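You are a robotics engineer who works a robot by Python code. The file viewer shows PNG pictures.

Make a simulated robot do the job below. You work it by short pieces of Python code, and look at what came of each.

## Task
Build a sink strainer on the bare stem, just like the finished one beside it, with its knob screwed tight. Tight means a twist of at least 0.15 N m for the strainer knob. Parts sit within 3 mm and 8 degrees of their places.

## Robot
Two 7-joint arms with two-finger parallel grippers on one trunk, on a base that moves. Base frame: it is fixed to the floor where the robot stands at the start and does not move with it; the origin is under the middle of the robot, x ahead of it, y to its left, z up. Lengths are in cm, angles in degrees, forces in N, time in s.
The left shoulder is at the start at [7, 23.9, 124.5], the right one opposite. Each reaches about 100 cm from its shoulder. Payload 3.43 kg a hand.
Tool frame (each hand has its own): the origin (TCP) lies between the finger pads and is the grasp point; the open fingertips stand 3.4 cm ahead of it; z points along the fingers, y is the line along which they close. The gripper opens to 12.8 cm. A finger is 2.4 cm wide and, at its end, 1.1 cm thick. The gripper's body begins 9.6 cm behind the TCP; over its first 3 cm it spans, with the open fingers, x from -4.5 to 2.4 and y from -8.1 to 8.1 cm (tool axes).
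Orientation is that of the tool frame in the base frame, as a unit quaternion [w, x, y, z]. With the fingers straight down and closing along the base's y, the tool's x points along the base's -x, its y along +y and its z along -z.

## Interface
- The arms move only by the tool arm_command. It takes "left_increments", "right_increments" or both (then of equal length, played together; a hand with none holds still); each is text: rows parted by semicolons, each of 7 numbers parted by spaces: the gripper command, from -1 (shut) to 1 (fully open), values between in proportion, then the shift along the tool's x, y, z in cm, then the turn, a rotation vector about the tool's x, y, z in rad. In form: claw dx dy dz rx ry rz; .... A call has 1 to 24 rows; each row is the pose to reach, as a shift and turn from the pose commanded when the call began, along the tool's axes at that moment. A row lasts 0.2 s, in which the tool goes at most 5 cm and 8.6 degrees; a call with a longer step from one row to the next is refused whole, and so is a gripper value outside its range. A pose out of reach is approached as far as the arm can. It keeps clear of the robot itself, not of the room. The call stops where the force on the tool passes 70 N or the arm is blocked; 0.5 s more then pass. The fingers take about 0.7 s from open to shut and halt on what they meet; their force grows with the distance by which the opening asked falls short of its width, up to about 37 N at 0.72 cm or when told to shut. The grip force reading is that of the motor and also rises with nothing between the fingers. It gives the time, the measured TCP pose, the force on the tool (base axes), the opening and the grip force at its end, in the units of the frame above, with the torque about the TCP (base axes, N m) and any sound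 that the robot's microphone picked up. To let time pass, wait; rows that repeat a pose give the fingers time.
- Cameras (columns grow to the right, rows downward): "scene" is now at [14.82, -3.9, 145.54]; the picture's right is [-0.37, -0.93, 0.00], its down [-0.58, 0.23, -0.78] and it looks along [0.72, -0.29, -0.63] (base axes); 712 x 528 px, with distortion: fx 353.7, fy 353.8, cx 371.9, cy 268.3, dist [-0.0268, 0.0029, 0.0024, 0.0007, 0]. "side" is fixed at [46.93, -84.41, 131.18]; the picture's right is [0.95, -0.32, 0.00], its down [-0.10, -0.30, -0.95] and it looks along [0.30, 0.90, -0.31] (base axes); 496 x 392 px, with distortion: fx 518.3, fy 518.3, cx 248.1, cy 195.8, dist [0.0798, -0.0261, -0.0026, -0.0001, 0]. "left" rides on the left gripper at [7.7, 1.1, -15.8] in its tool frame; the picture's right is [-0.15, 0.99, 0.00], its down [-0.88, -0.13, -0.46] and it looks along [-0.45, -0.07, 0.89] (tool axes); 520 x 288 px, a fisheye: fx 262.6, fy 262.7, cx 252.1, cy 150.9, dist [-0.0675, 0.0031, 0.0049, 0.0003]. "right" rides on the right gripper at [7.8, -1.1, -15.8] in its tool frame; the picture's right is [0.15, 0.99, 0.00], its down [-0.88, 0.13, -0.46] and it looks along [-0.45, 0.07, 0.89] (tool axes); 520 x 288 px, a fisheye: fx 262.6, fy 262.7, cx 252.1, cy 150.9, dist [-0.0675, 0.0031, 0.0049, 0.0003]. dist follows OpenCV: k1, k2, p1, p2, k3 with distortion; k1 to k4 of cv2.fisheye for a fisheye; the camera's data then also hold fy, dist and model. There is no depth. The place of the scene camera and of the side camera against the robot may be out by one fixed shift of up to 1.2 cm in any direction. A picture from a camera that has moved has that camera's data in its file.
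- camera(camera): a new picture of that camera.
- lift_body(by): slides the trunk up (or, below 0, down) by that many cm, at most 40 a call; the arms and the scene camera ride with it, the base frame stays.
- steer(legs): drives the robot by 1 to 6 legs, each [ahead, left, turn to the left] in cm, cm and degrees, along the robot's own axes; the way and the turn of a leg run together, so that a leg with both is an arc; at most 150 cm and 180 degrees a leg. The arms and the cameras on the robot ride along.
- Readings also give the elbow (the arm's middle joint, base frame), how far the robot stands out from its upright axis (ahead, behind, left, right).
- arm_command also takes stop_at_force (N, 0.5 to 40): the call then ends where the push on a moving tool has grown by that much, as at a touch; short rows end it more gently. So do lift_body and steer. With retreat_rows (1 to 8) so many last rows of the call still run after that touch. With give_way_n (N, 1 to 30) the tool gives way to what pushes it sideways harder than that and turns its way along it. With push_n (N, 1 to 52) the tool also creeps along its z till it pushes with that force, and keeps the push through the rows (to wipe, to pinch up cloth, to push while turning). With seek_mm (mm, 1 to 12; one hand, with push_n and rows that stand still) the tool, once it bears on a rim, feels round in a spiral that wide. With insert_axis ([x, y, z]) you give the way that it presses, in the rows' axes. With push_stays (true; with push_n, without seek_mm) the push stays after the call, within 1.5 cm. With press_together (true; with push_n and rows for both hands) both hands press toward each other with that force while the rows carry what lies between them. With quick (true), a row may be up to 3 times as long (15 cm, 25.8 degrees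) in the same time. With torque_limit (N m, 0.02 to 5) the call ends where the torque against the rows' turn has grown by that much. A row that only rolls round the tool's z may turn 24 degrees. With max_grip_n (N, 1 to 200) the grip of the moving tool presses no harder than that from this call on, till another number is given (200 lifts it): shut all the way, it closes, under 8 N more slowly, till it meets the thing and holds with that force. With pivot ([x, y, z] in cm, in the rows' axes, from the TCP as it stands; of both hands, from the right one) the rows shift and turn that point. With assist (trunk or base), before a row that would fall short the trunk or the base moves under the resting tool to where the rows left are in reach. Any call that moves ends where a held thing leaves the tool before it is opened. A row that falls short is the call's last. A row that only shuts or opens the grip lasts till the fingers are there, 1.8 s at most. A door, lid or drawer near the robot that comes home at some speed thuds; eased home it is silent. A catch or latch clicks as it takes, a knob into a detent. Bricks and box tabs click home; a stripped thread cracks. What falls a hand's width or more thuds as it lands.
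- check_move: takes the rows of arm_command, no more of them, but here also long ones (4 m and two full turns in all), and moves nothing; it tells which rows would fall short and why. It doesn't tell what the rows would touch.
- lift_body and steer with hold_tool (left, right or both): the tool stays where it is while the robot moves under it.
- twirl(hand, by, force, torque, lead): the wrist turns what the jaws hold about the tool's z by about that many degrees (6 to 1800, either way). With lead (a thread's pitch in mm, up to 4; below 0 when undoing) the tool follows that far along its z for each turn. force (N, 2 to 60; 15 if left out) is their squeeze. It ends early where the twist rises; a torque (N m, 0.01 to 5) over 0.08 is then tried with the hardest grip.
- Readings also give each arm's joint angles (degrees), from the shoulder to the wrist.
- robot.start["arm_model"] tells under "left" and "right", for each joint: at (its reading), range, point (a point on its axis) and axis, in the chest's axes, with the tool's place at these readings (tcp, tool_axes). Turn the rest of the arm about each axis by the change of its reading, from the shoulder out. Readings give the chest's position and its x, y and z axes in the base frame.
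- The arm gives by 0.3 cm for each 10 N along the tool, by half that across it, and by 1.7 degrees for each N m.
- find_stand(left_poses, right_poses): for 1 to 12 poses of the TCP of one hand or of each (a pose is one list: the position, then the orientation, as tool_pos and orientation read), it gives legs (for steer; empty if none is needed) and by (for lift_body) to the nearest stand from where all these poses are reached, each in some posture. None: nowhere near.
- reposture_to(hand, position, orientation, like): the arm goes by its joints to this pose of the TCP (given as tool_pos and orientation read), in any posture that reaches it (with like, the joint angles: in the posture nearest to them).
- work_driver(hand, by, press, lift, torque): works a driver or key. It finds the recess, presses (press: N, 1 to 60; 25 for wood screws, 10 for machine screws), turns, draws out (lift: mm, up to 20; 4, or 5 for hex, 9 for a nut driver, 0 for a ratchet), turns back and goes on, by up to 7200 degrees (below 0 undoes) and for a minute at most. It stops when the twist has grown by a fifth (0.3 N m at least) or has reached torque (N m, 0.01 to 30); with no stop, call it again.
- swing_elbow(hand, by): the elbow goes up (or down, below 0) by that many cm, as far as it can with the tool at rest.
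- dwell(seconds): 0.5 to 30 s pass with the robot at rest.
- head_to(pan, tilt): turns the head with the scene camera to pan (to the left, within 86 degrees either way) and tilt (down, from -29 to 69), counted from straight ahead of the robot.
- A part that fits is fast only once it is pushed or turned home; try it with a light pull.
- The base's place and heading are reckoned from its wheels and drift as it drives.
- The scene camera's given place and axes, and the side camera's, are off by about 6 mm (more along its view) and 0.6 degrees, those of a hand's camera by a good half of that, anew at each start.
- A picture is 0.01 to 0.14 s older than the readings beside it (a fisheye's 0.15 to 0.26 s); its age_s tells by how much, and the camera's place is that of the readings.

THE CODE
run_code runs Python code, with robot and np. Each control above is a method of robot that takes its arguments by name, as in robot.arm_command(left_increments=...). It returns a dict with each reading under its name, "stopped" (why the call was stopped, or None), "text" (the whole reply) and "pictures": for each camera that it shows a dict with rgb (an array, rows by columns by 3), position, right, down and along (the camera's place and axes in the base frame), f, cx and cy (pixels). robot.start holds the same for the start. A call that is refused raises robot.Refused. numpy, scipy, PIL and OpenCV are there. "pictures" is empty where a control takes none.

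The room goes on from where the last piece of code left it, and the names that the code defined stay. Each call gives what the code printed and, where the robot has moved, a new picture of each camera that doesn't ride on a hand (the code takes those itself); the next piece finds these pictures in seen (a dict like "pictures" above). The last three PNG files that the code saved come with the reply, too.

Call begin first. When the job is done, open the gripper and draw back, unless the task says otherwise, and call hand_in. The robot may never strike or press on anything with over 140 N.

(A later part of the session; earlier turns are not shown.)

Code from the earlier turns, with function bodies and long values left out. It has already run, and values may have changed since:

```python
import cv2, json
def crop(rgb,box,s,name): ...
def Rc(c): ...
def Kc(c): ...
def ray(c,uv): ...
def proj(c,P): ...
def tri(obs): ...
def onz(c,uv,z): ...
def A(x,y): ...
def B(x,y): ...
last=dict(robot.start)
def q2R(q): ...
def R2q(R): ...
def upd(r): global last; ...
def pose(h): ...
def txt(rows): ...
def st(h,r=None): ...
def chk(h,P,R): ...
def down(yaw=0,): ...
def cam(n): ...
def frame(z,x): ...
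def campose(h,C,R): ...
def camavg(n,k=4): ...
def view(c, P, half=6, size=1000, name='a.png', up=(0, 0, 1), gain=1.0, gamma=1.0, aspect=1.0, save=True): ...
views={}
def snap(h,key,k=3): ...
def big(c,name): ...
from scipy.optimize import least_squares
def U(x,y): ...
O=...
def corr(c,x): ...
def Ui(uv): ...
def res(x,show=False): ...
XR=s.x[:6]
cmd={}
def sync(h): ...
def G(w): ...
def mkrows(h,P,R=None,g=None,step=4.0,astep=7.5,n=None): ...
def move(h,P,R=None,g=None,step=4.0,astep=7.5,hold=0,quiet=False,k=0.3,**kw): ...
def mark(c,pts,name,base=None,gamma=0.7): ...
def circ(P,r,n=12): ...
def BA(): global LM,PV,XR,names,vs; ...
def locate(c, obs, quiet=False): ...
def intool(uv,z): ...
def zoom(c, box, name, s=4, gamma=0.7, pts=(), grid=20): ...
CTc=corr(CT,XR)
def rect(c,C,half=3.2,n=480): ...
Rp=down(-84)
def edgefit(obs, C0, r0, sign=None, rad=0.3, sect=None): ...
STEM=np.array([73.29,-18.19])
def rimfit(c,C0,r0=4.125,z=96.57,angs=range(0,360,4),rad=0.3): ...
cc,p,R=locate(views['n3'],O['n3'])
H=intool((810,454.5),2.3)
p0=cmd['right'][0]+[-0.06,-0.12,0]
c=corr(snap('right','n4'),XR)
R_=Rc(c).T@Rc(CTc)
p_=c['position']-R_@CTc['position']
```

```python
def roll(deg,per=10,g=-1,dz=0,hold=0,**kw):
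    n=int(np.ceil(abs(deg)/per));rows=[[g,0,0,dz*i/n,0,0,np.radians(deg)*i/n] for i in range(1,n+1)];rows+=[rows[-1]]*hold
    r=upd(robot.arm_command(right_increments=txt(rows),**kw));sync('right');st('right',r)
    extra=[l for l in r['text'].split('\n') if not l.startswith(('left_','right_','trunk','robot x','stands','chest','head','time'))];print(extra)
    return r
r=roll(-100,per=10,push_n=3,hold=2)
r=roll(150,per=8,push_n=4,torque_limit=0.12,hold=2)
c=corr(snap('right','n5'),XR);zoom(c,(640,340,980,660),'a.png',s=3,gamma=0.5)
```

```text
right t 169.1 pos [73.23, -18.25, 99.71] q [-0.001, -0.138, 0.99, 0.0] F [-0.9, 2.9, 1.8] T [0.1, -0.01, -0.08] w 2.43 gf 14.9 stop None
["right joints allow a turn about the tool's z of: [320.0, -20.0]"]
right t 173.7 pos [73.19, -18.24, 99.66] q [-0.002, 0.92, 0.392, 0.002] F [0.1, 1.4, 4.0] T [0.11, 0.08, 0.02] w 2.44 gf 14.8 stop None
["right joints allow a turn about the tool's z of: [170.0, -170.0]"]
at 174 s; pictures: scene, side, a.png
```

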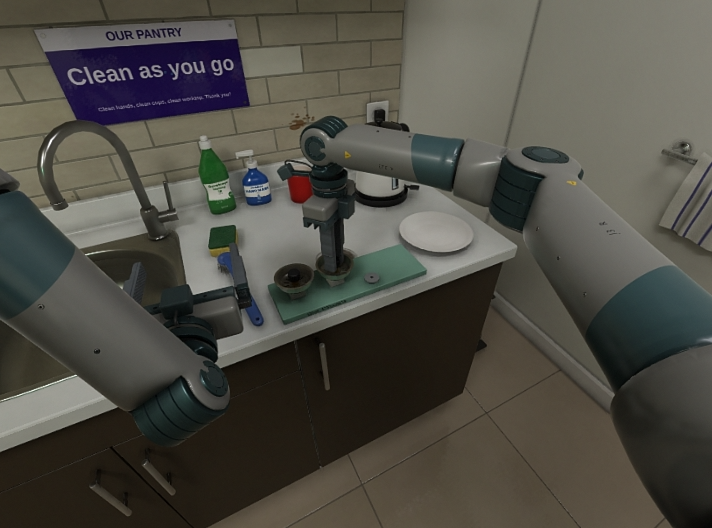

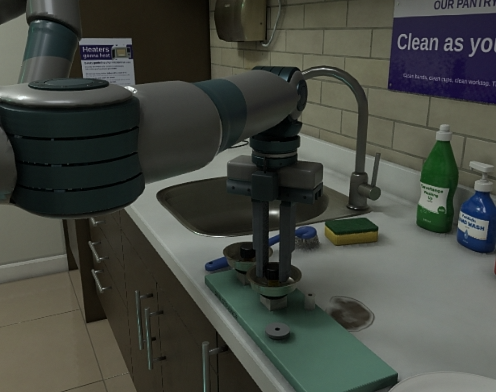

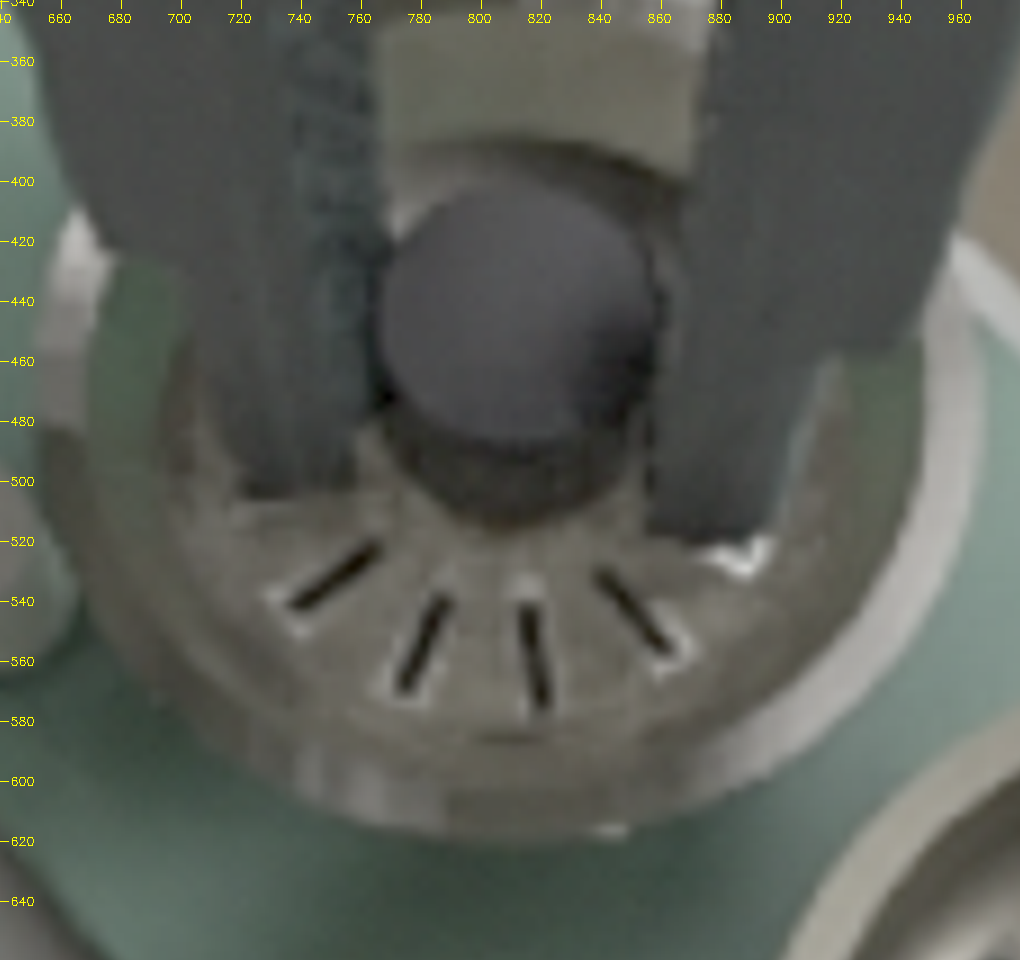

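```python
r=upd(robot.dwell(seconds=2));st('right',r)
def toolcam(c):
    R_=Rc(c).T@Rc(CTc);return c['position']-R_@CTc['position'],R_
c=corr(snap('right','n6'),XR);p_,R_=toolcam(c)
print('rim',rimfit(c,STEM),'model',rimfit(c,[72.31,-9.31]),'tool',p_.round(2),'axis at knob',(p_+3.0*R_[:,2]).round(3),R_[:,2].round(4))
for z in (1.9,2.1,2.3): print(z,intool((811,443),z).round(2))
mark(c,[],'a.png')
crop(camavg('side')['rgb'],(215,230,325,320),10,'c.png')
```

```text
right t 175.7 pos [73.2, -18.22, 99.66] q [-0.001, 0.92, 0.392, 0.002] F [0.1, 1.1, 3.6] T [0.09, 0.04, -0.01] w 2.44 gf 14.2 stop None
rim (array([ 73.175, -18.401,   4.117]), 42, 33) model (array([72.164, -9.445,  4.131]), 57, 56) tool [ 73.16 -18.3   99.71] axis at knob [ 73.157 -18.286  96.715] [ 6.0e-04  3.5e-03 -1.0e+00]
1.9 [-0.11  0.05  1.9 ]
2.1 [-0.2   0.06  2.1 ]
2.3 [-0.29  0.07  2.3 ]
at 176 s; pictures: scene, side, a.png, c.png
```

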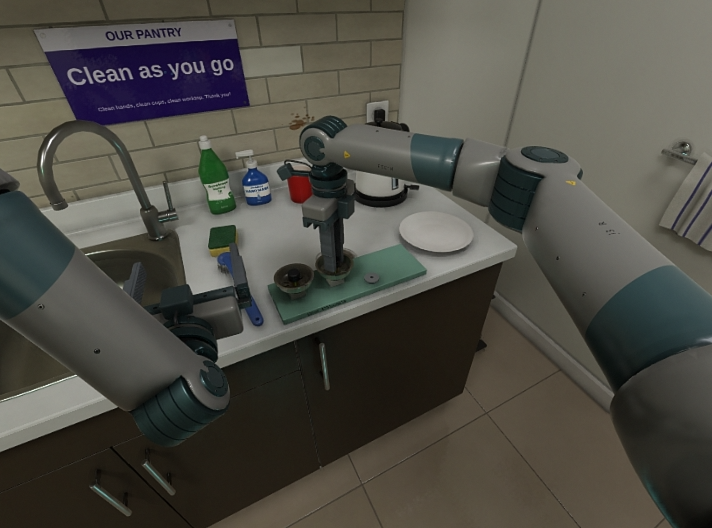

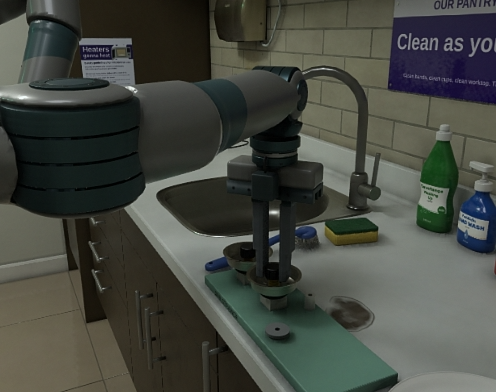

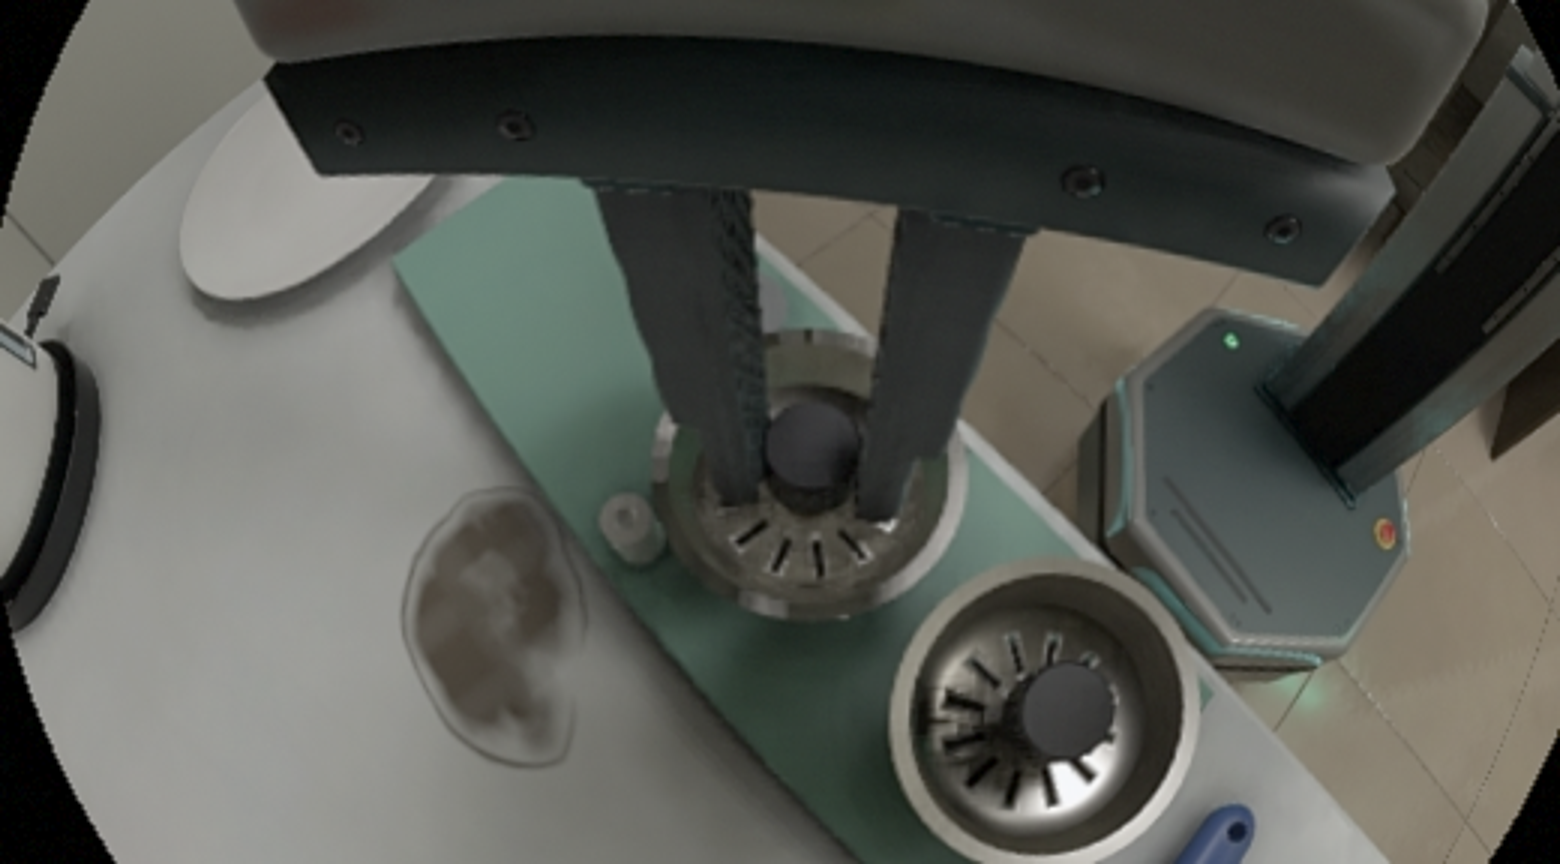

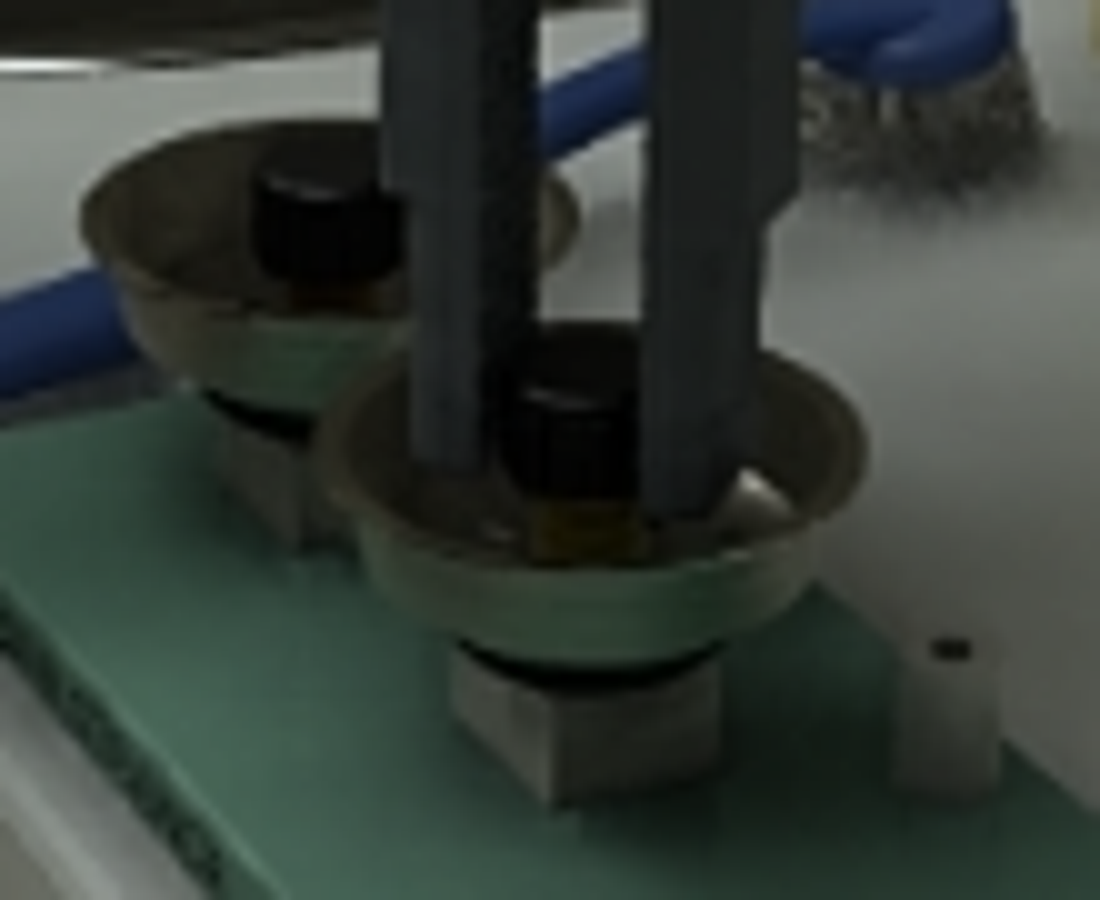

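```python
move('right',cmd['right'][0]+[0.02,0.08,0.03],k=0,hold=3)
r=roll(150,per=8,push_n=2.5,torque_limit=0.12,hold=3)
z0=cmd['right'][0].copy()
r=move('right',z0+[0,0,0.4],step=0.04,stop_at_force=5,k=0)
r=upd(robot.dwell(seconds=1));st('right',r)
c=corr(snap('right','n7'),XR);zoom(c,(640,340,980,660),'a.png',s=3,gamma=0.5)
crop(camavg('side')['rgb'],(215,230,325,320),10,'c.png')
```

```text
right t 176.5 pos [73.2, -18.22, 99.66] q [-0.001, 0.92, 0.392, 0.002] F [0.2, 1.2, 3.7] T [0.09, 0.06, 0.03] w 2.44 gf 14.3 stop None
right t 181.1 pos [73.35, -18.21, 99.6] q [0.001, -0.616, 0.788, 0.001] F [-0.7, 0.1, 1.0] T [0.01, 0.0, 0.01] w 2.44 gf 14.7 stop None
["right joints allow a turn about the tool's z of: [20.0, -320.0]"]
right t 183.6 pos [73.32, -18.34, 99.93] q [0.001, -0.616, 0.787, 0.002] F [-1.0, 0.4, -2.5] T [0.02, 0.04, -0.02] w 2.44 gf 14.1 stop None
right t 184.6 pos [73.33, -18.34, 99.96] q [0.001, -0.616, 0.787, 0.002] F [-0.9, 1.0, -1.2] T [0.02, 0.03, 0.03] w 2.44 gf 14.2 stop None
at 185 s; pictures: scene, side, a.png, c.png
```

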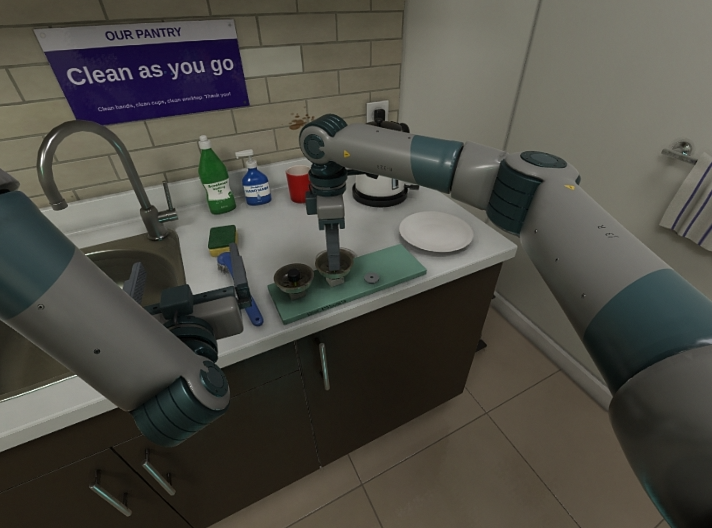

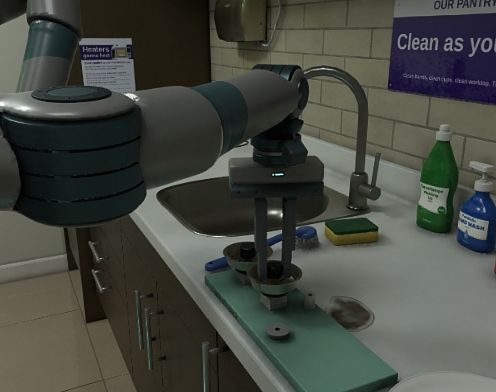

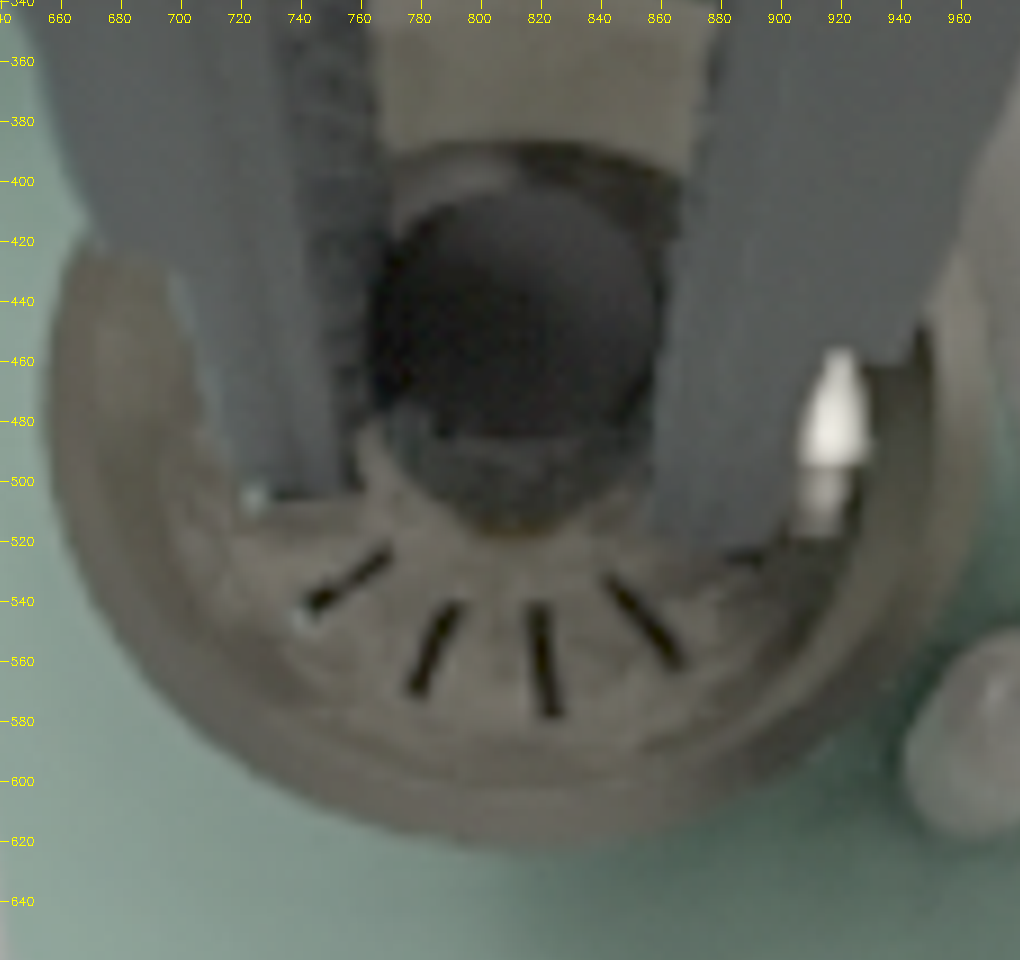

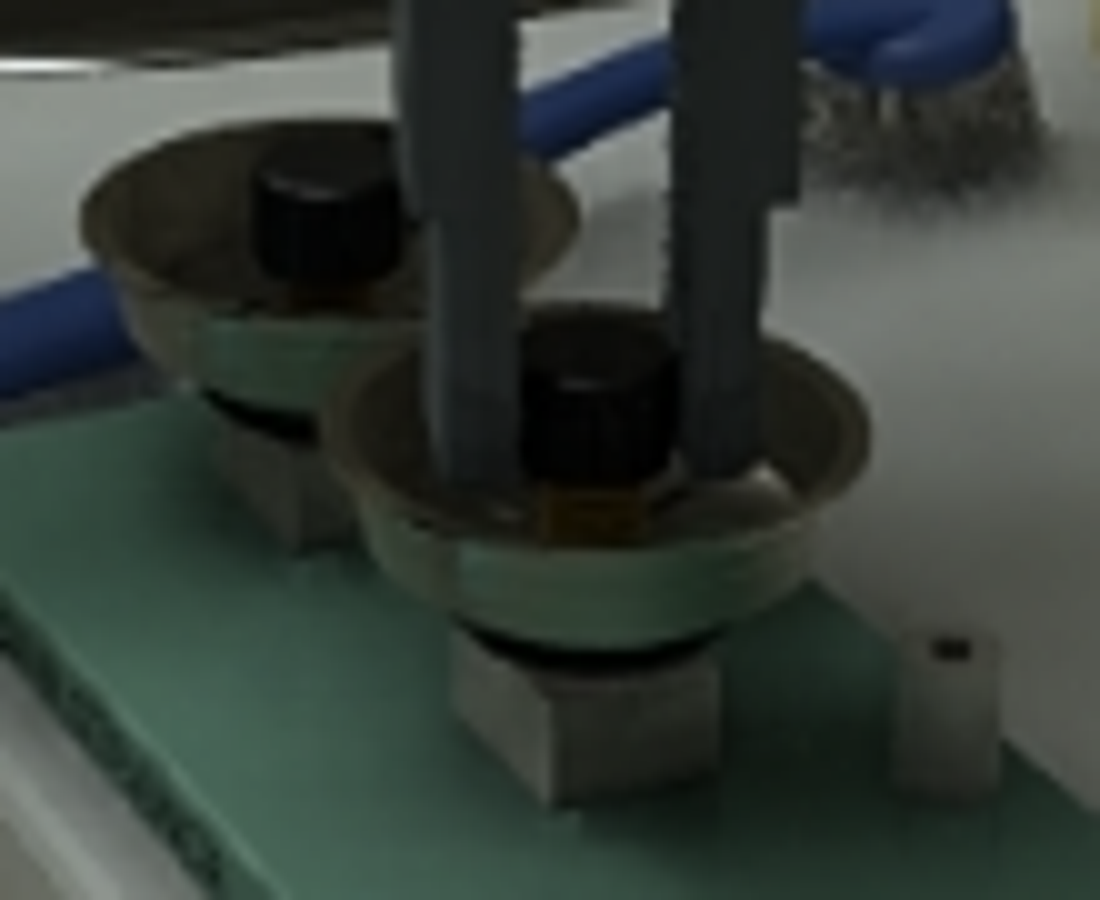

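```python
r=move('right',cmd['right'][0]+[0,0,-0.6],step=0.05,stop_at_force=4,k=0)
r=upd(robot.dwell(seconds=1));st('right',r)
move('right',cmd['right'][0],g=G(3.4),hold=4,k=0)
c=corr(snap('right','n8'),XR);zoom(c,(640,340,980,660),'a.png',s=3,gamma=0.5)
p_,R_=toolcam(c);print('rim',rimfit(c,STEM),'axis at knob',(p_+3.0*R_[:,2]).round(3),R_[:,2].round(4))
r=roll(-290,per=15,g=G(3.4),hold=2)
c=corr(snap('right','n9'),XR);zoom(c,(640,340,980,660),'b.png',s=3,gamma=0.5)
p_,R_=toolcam(c);print('rim',rimfit(c,STEM),'axis at knob',(p_+3.0*R_[:,2]).round(3),R_[:,2].round(4))
crop(camavg('side')['rgb'],(215,230,325,320),10,'c.png')
```

```text
right t 187.5 pos [73.27, -18.29, 99.63] q [0.0, -0.616, 0.787, 0.001] F [-1.0, 0.2, 0.4] T [0.05, 0.03, 0.01] w 2.44 gf 14.3 stop stopped in row 12 (right hand): the force on the tool changed by as much as was asked; the commanded pose now lies on the row's line, as far along as the tool got
right t 188.5 pos [73.27, -18.29, 99.64] q [0.001, -0.616, 0.787, 0.002] F [-0.9, -0.5, 1.7] T [0.07, 0.03, 0.03] w 2.44 gf 15.0 stop None
right t 189.9 pos [73.21, -18.2, 99.57] q [-0.001, -0.616, 0.788, -0.002] F [0.1, -1.0, 0.1] T [0.01, 0.01, 0.0] w 3.42 gf 0.0 stop None
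rim (array([ 73.394, -18.247,   4.092]), 53, 45) axis at knob [ 73.353 -18.212  96.466] [ 0.0046 -0.0063 -0.9999]
right t 194.5 pos [73.15, -18.19, 99.73] q [0.0, -0.053, 0.999, 0.0] F [0.8, 0.0, 0.3] T [0.01, 0.02, -0.01] w 3.42 gf 0.1 stop None
["right joints allow a turn about the tool's z of: [310.0, -30.0]"]
rim (array([ 73.38 , -18.304,   4.136]), 63, 58) axis at knob [ 73.228 -18.32   96.81 ] [-1.2e-03 -4.0e-04 -1.0e+00]
at 194 s; pictures: scene, side, a.png, b.png, c.png
```

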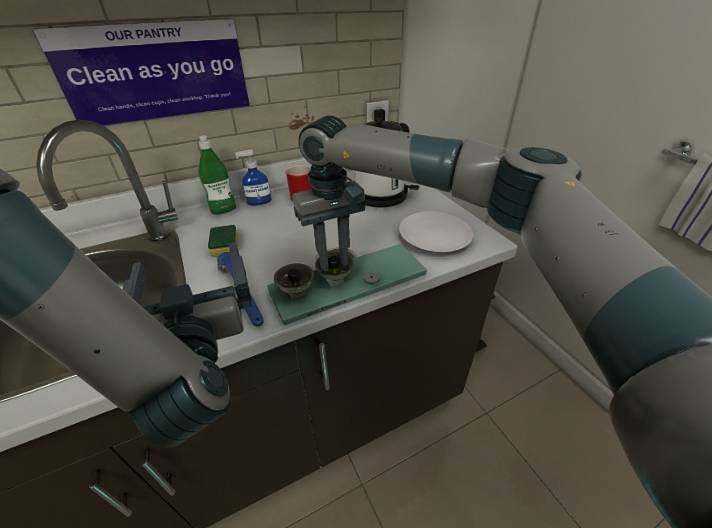

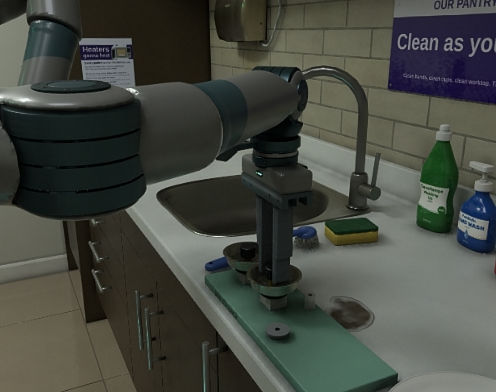

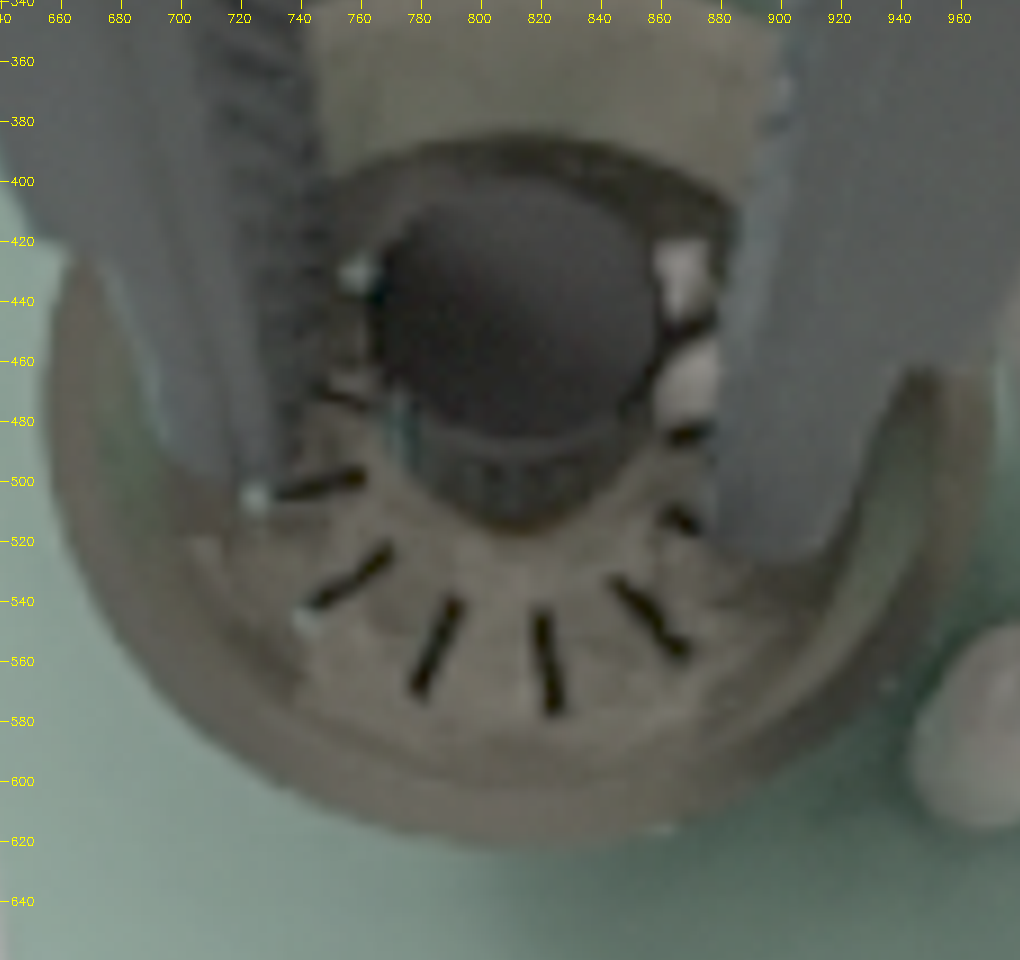

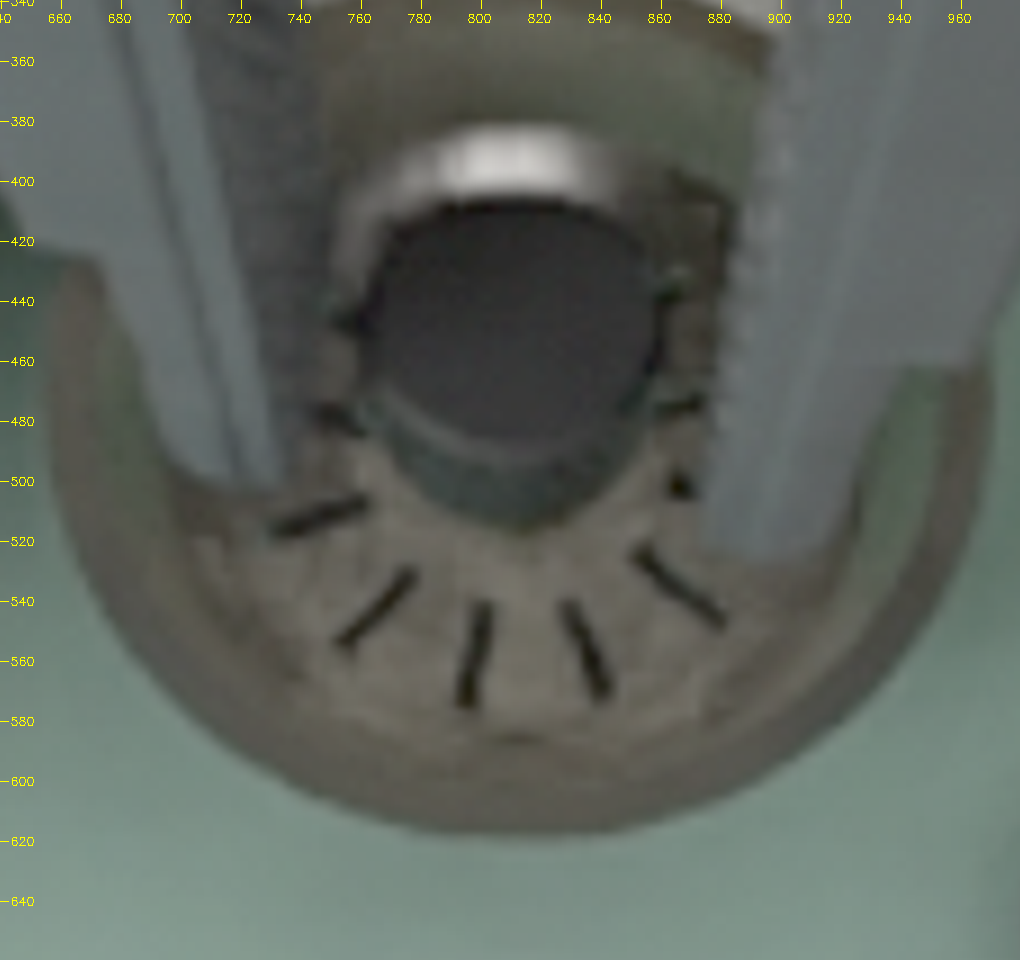

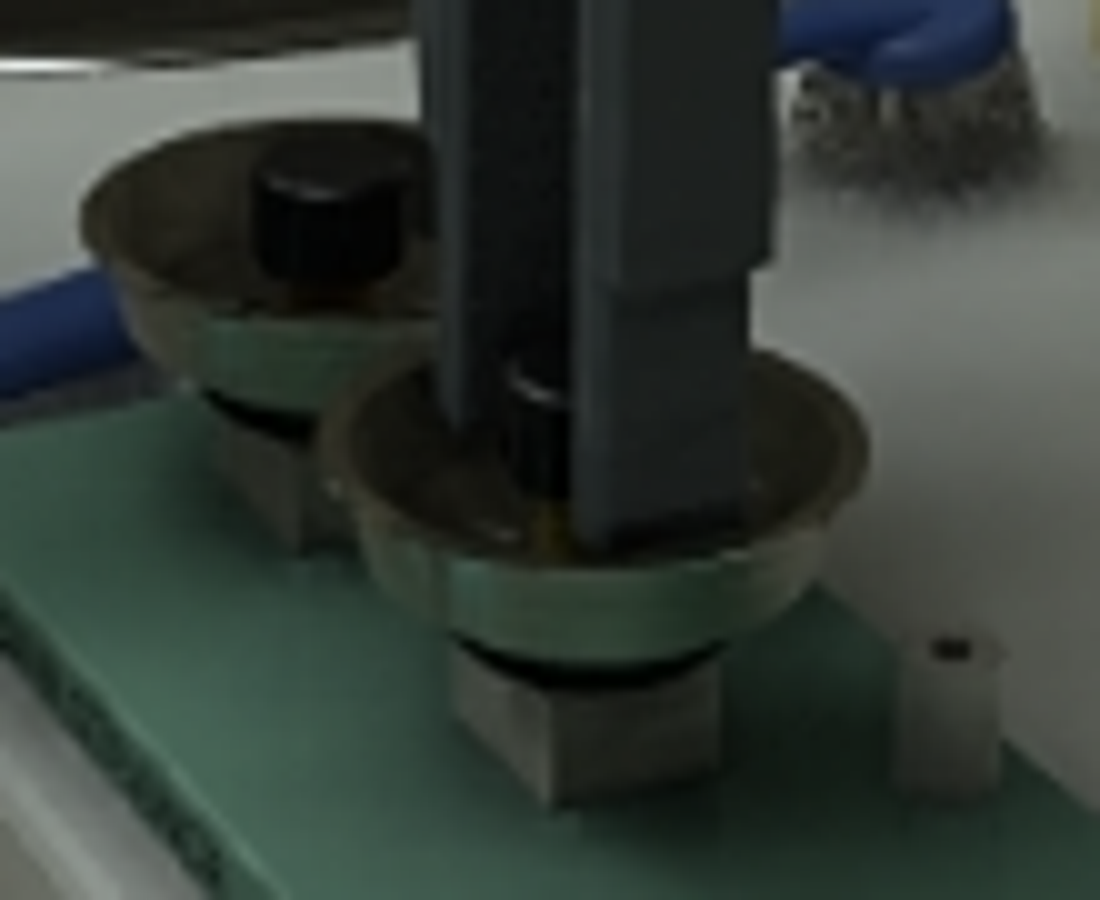

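```python
move('right',cmd['right'][0]+[0.06,0,0],k=0,hold=1)
move('right',cmd['right'][0],g=-1,hold=4,max_grip_n=20,k=0)
r=roll(286,per=13,push_n=3,torque_limit=0.1,hold=2)
r=upd(robot.dwell(seconds=1));st('right',r)
c=corr(snap('right','n10'),XR);zoom(c,(640,340,980,660),'a.png',s=3,gamma=0.5)
crop(camavg('side')['rgb'],(215,230,325,320),10,'c.png')
```

```text
right t 195.0 pos [73.33, -18.24, 99.65] q [0.0, -0.052, 0.999, 0.0] F [0.0, 0.0, -0.1] T [0.0, -0.01, -0.02] w 3.42 gf 0.1 stop None
right t 196.6 pos [73.35, -18.28, 99.64] q [0.002, -0.053, 0.999, -0.001] F [0.7, -0.6, 1.5] T [0.02, -0.13, 0.02] w 2.43 gf 16.9 stop None
right t 201.7 pos [73.34, -18.13, 99.62] q [-0.002, -0.641, 0.767, 0.0] F [-1.2, 0.2, 2.6] T [0.0, 0.09, 0.03] w 2.43 gf 18.1 stop None
["right joints allow a turn about the tool's z of: [30.0, -310.0]"]
right t 202.7 pos [73.32, -18.13, 99.62] q [-0.001, -0.641, 0.767, -0.001] F [-0.8, 0.0, 2.5] T [0.01, 0.1, 0.03] w 2.41 gf 17.7 stop None
at 203 s; pictures: scene, side, a.png, c.png
```

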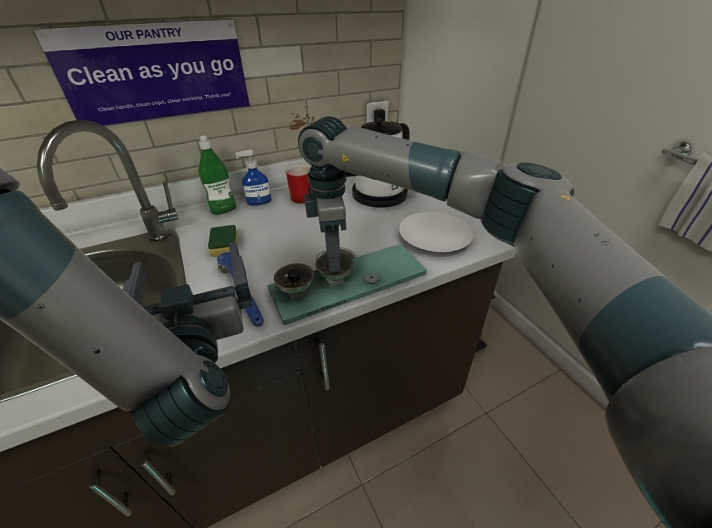

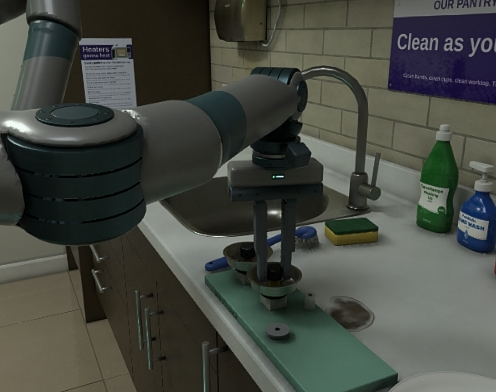

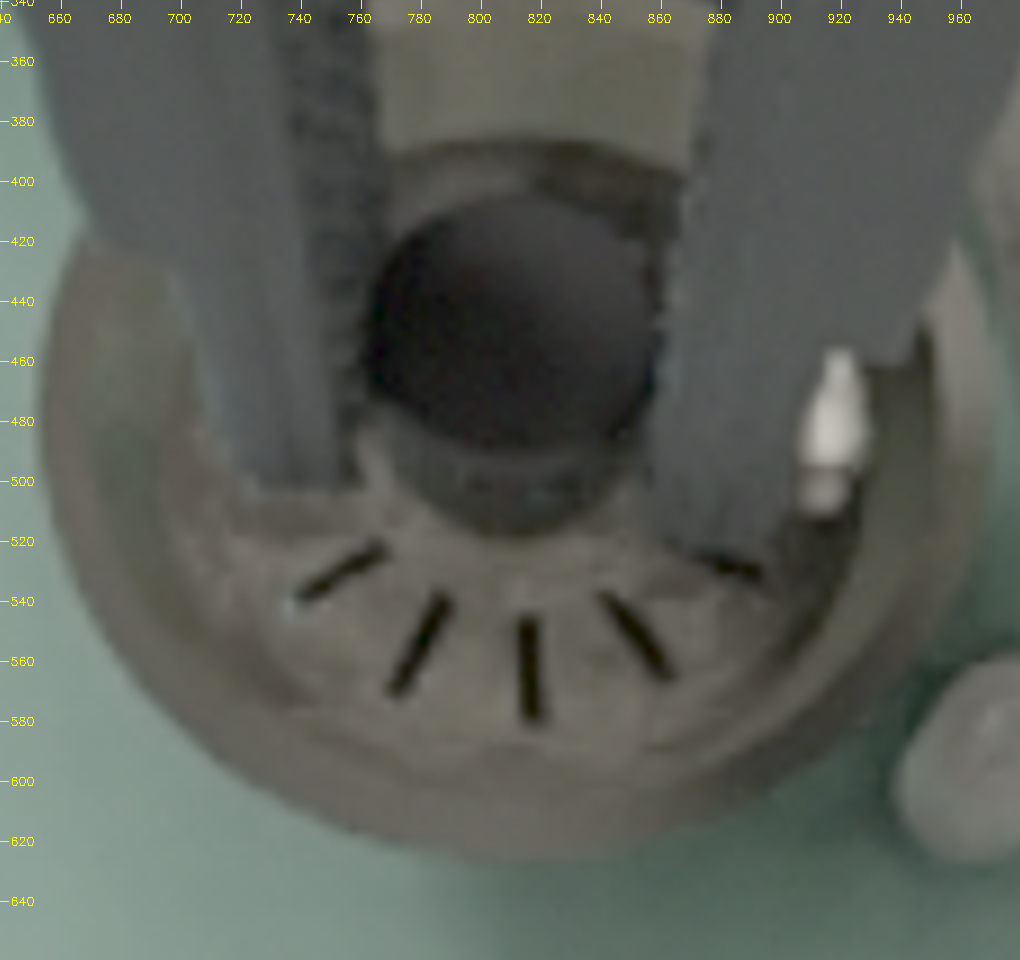

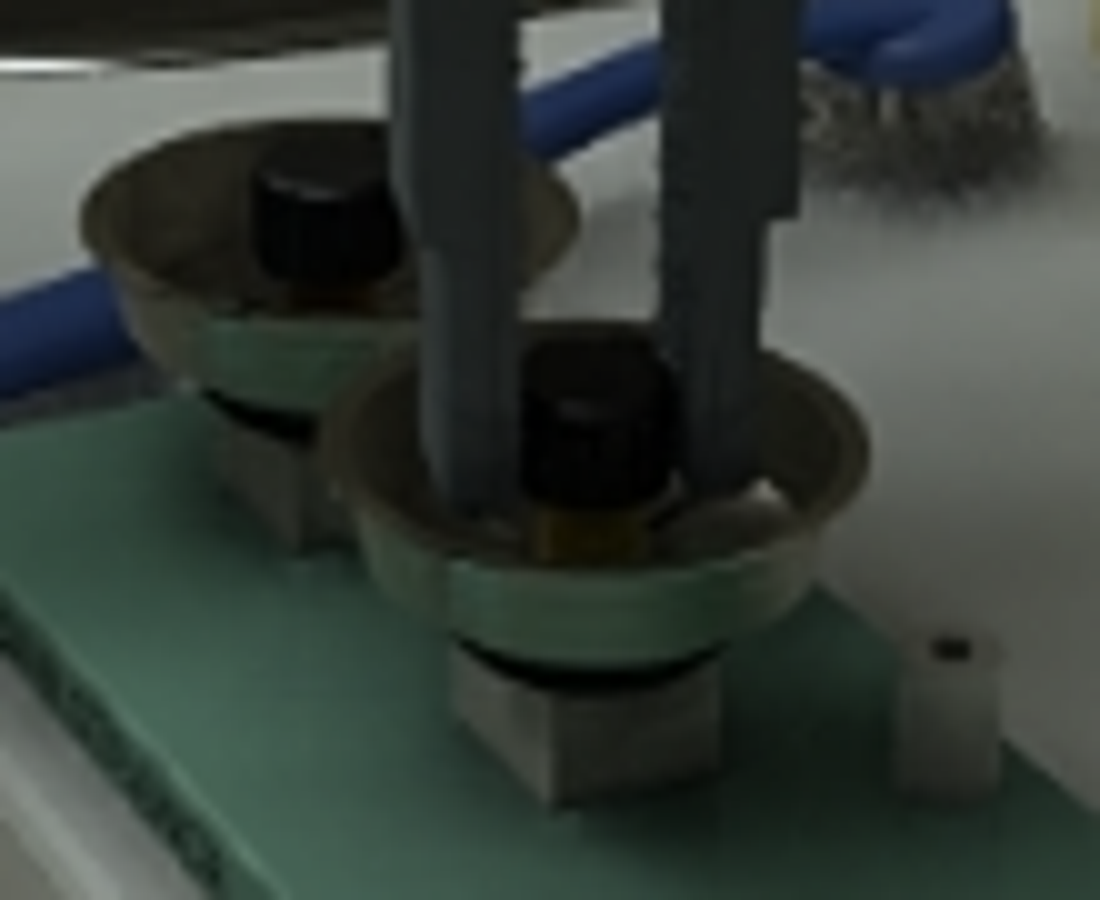

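```python
AX=np.array([73.29,-18.21])
def stroke_back():
    move('right',cmd['right'][0],g=G(3.4),hold=4,k=0,quiet=True)
    R=cmd['right'][1];yaw=np.degrees(np.arctan2(-R[1,0],-R[0,0]));j7=last['right_joint angles'][6]
    roll(-(j7+140),per=15,g=G(3.4),hold=1)
    R=cmd['right'][1];yaw=np.degrees(np.arctan2(-R[1,0],-R[0,0]))
    move('right',[*AX,99.55],down(yaw),hold=2,k=0,quiet=True)
    move('right',cmd['right'][0],g=-1,hold=4,max_grip_n=20,k=0)
for i in range(2):
    stroke_back()
    r=roll(140,per=7,push_n=3,torque_limit=0.09,hold=1)
    if r['stopped']: break
    r=roll(140,per=7,push_n=3,torque_limit=0.09,hold=1)
    if r['stopped']: break
r=upd(robot.dwell(seconds=1));st('right',r)
c=corr(snap('right','n11'),XR);zoom(c,(640,340,980,660),'a.png',s=3,gamma=0.5)
crop(camavg('side')['rgb'],(215,230,325,320),10,'c.png')
```

```text
right t 208.7 pos [73.41, -18.18, 99.45] q [0.002, -0.049, 0.999, 0.0] F [-0.3, -0.3, 0.2] T [-0.02, -0.02, 0.04] w 3.42 gf 0.1 stop None
["right joints allow a turn about the tool's z of: [310.0, -30.0]"]
right t 211.0 pos [73.28, -18.24, 99.54] q [0.0, -0.049, 0.999, 0.002] F [-0.6, 0.7, 0.3] T [0.03, -0.01, 0.01] w 2.42 gf 17.2 stop None
right t 215.8 pos [73.22, -18.15, 99.53] q [-0.002, 0.923, 0.386, -0.002] F [1.5, 1.6, 2.0] T [0.11, 0.04, 0.02] w 2.42 gf 17.5 stop None
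["right joints allow a turn about the tool's z of: [170.0, -170.0]"]
right t 220.6 pos [73.21, -18.16, 99.49] q [0.0, -0.677, 0.736, -0.002] F [1.3, 1.0, 3.9] T [0.07, -0.14, 0.01] w 2.42 gf 17.9 stop None
["right joints allow a turn about the tool's z of: [30.0, -310.0]"]
right t 226.9 pos [73.32, -18.19, 99.38] q [-0.002, -0.047, 0.999, 0.0] F [-0.7, -0.3, 1.3] T [0.01, 0.06, -0.02] w 3.4 gf 0.1 stop None
["right joints allow a turn about the tool's z of: [310.0, -30.0]"]
right t 229.7 pos [73.11, -18.28, 99.53] q [0.001, -0.047, 0.999, 0.0] F [-0.3, 0.7, 1.0] T [0.01, 0.02, 0.02] w 2.41 gf 17.3 stop None
right t 234.3 pos [73.18, -18.11, 99.39] q [0.001, 0.923, 0.385, 0.002] F [0.5, 1.4, 3.0] T [0.07, -0.03, 0.01] w 2.4 gf 18.5 stop None
["right joints allow a turn about the tool's z of: [170.0, -170.0]"]
right t 239.0 pos [73.18, -18.15, 99.34] q [0.002, -0.676, 0.737, -0.003] F [1.8, 0.9, 2.4] T [0.08, -0.09, 0.01] w 2.4 gf 17.8 stop None
["right joints allow a turn about the tool's z of: [30.0, -310.0]"]
right t 240.0 pos [73.17, -18.15, 99.34] q [0.003, -0.676, 0.737, -0.003] F [1.5, 0.4, 3.3] T [0.04, -0.08, 0.04] w 2.4 gf 18.2 stop None
at 240 s; pictures: scene, side, a.png, c.png
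```

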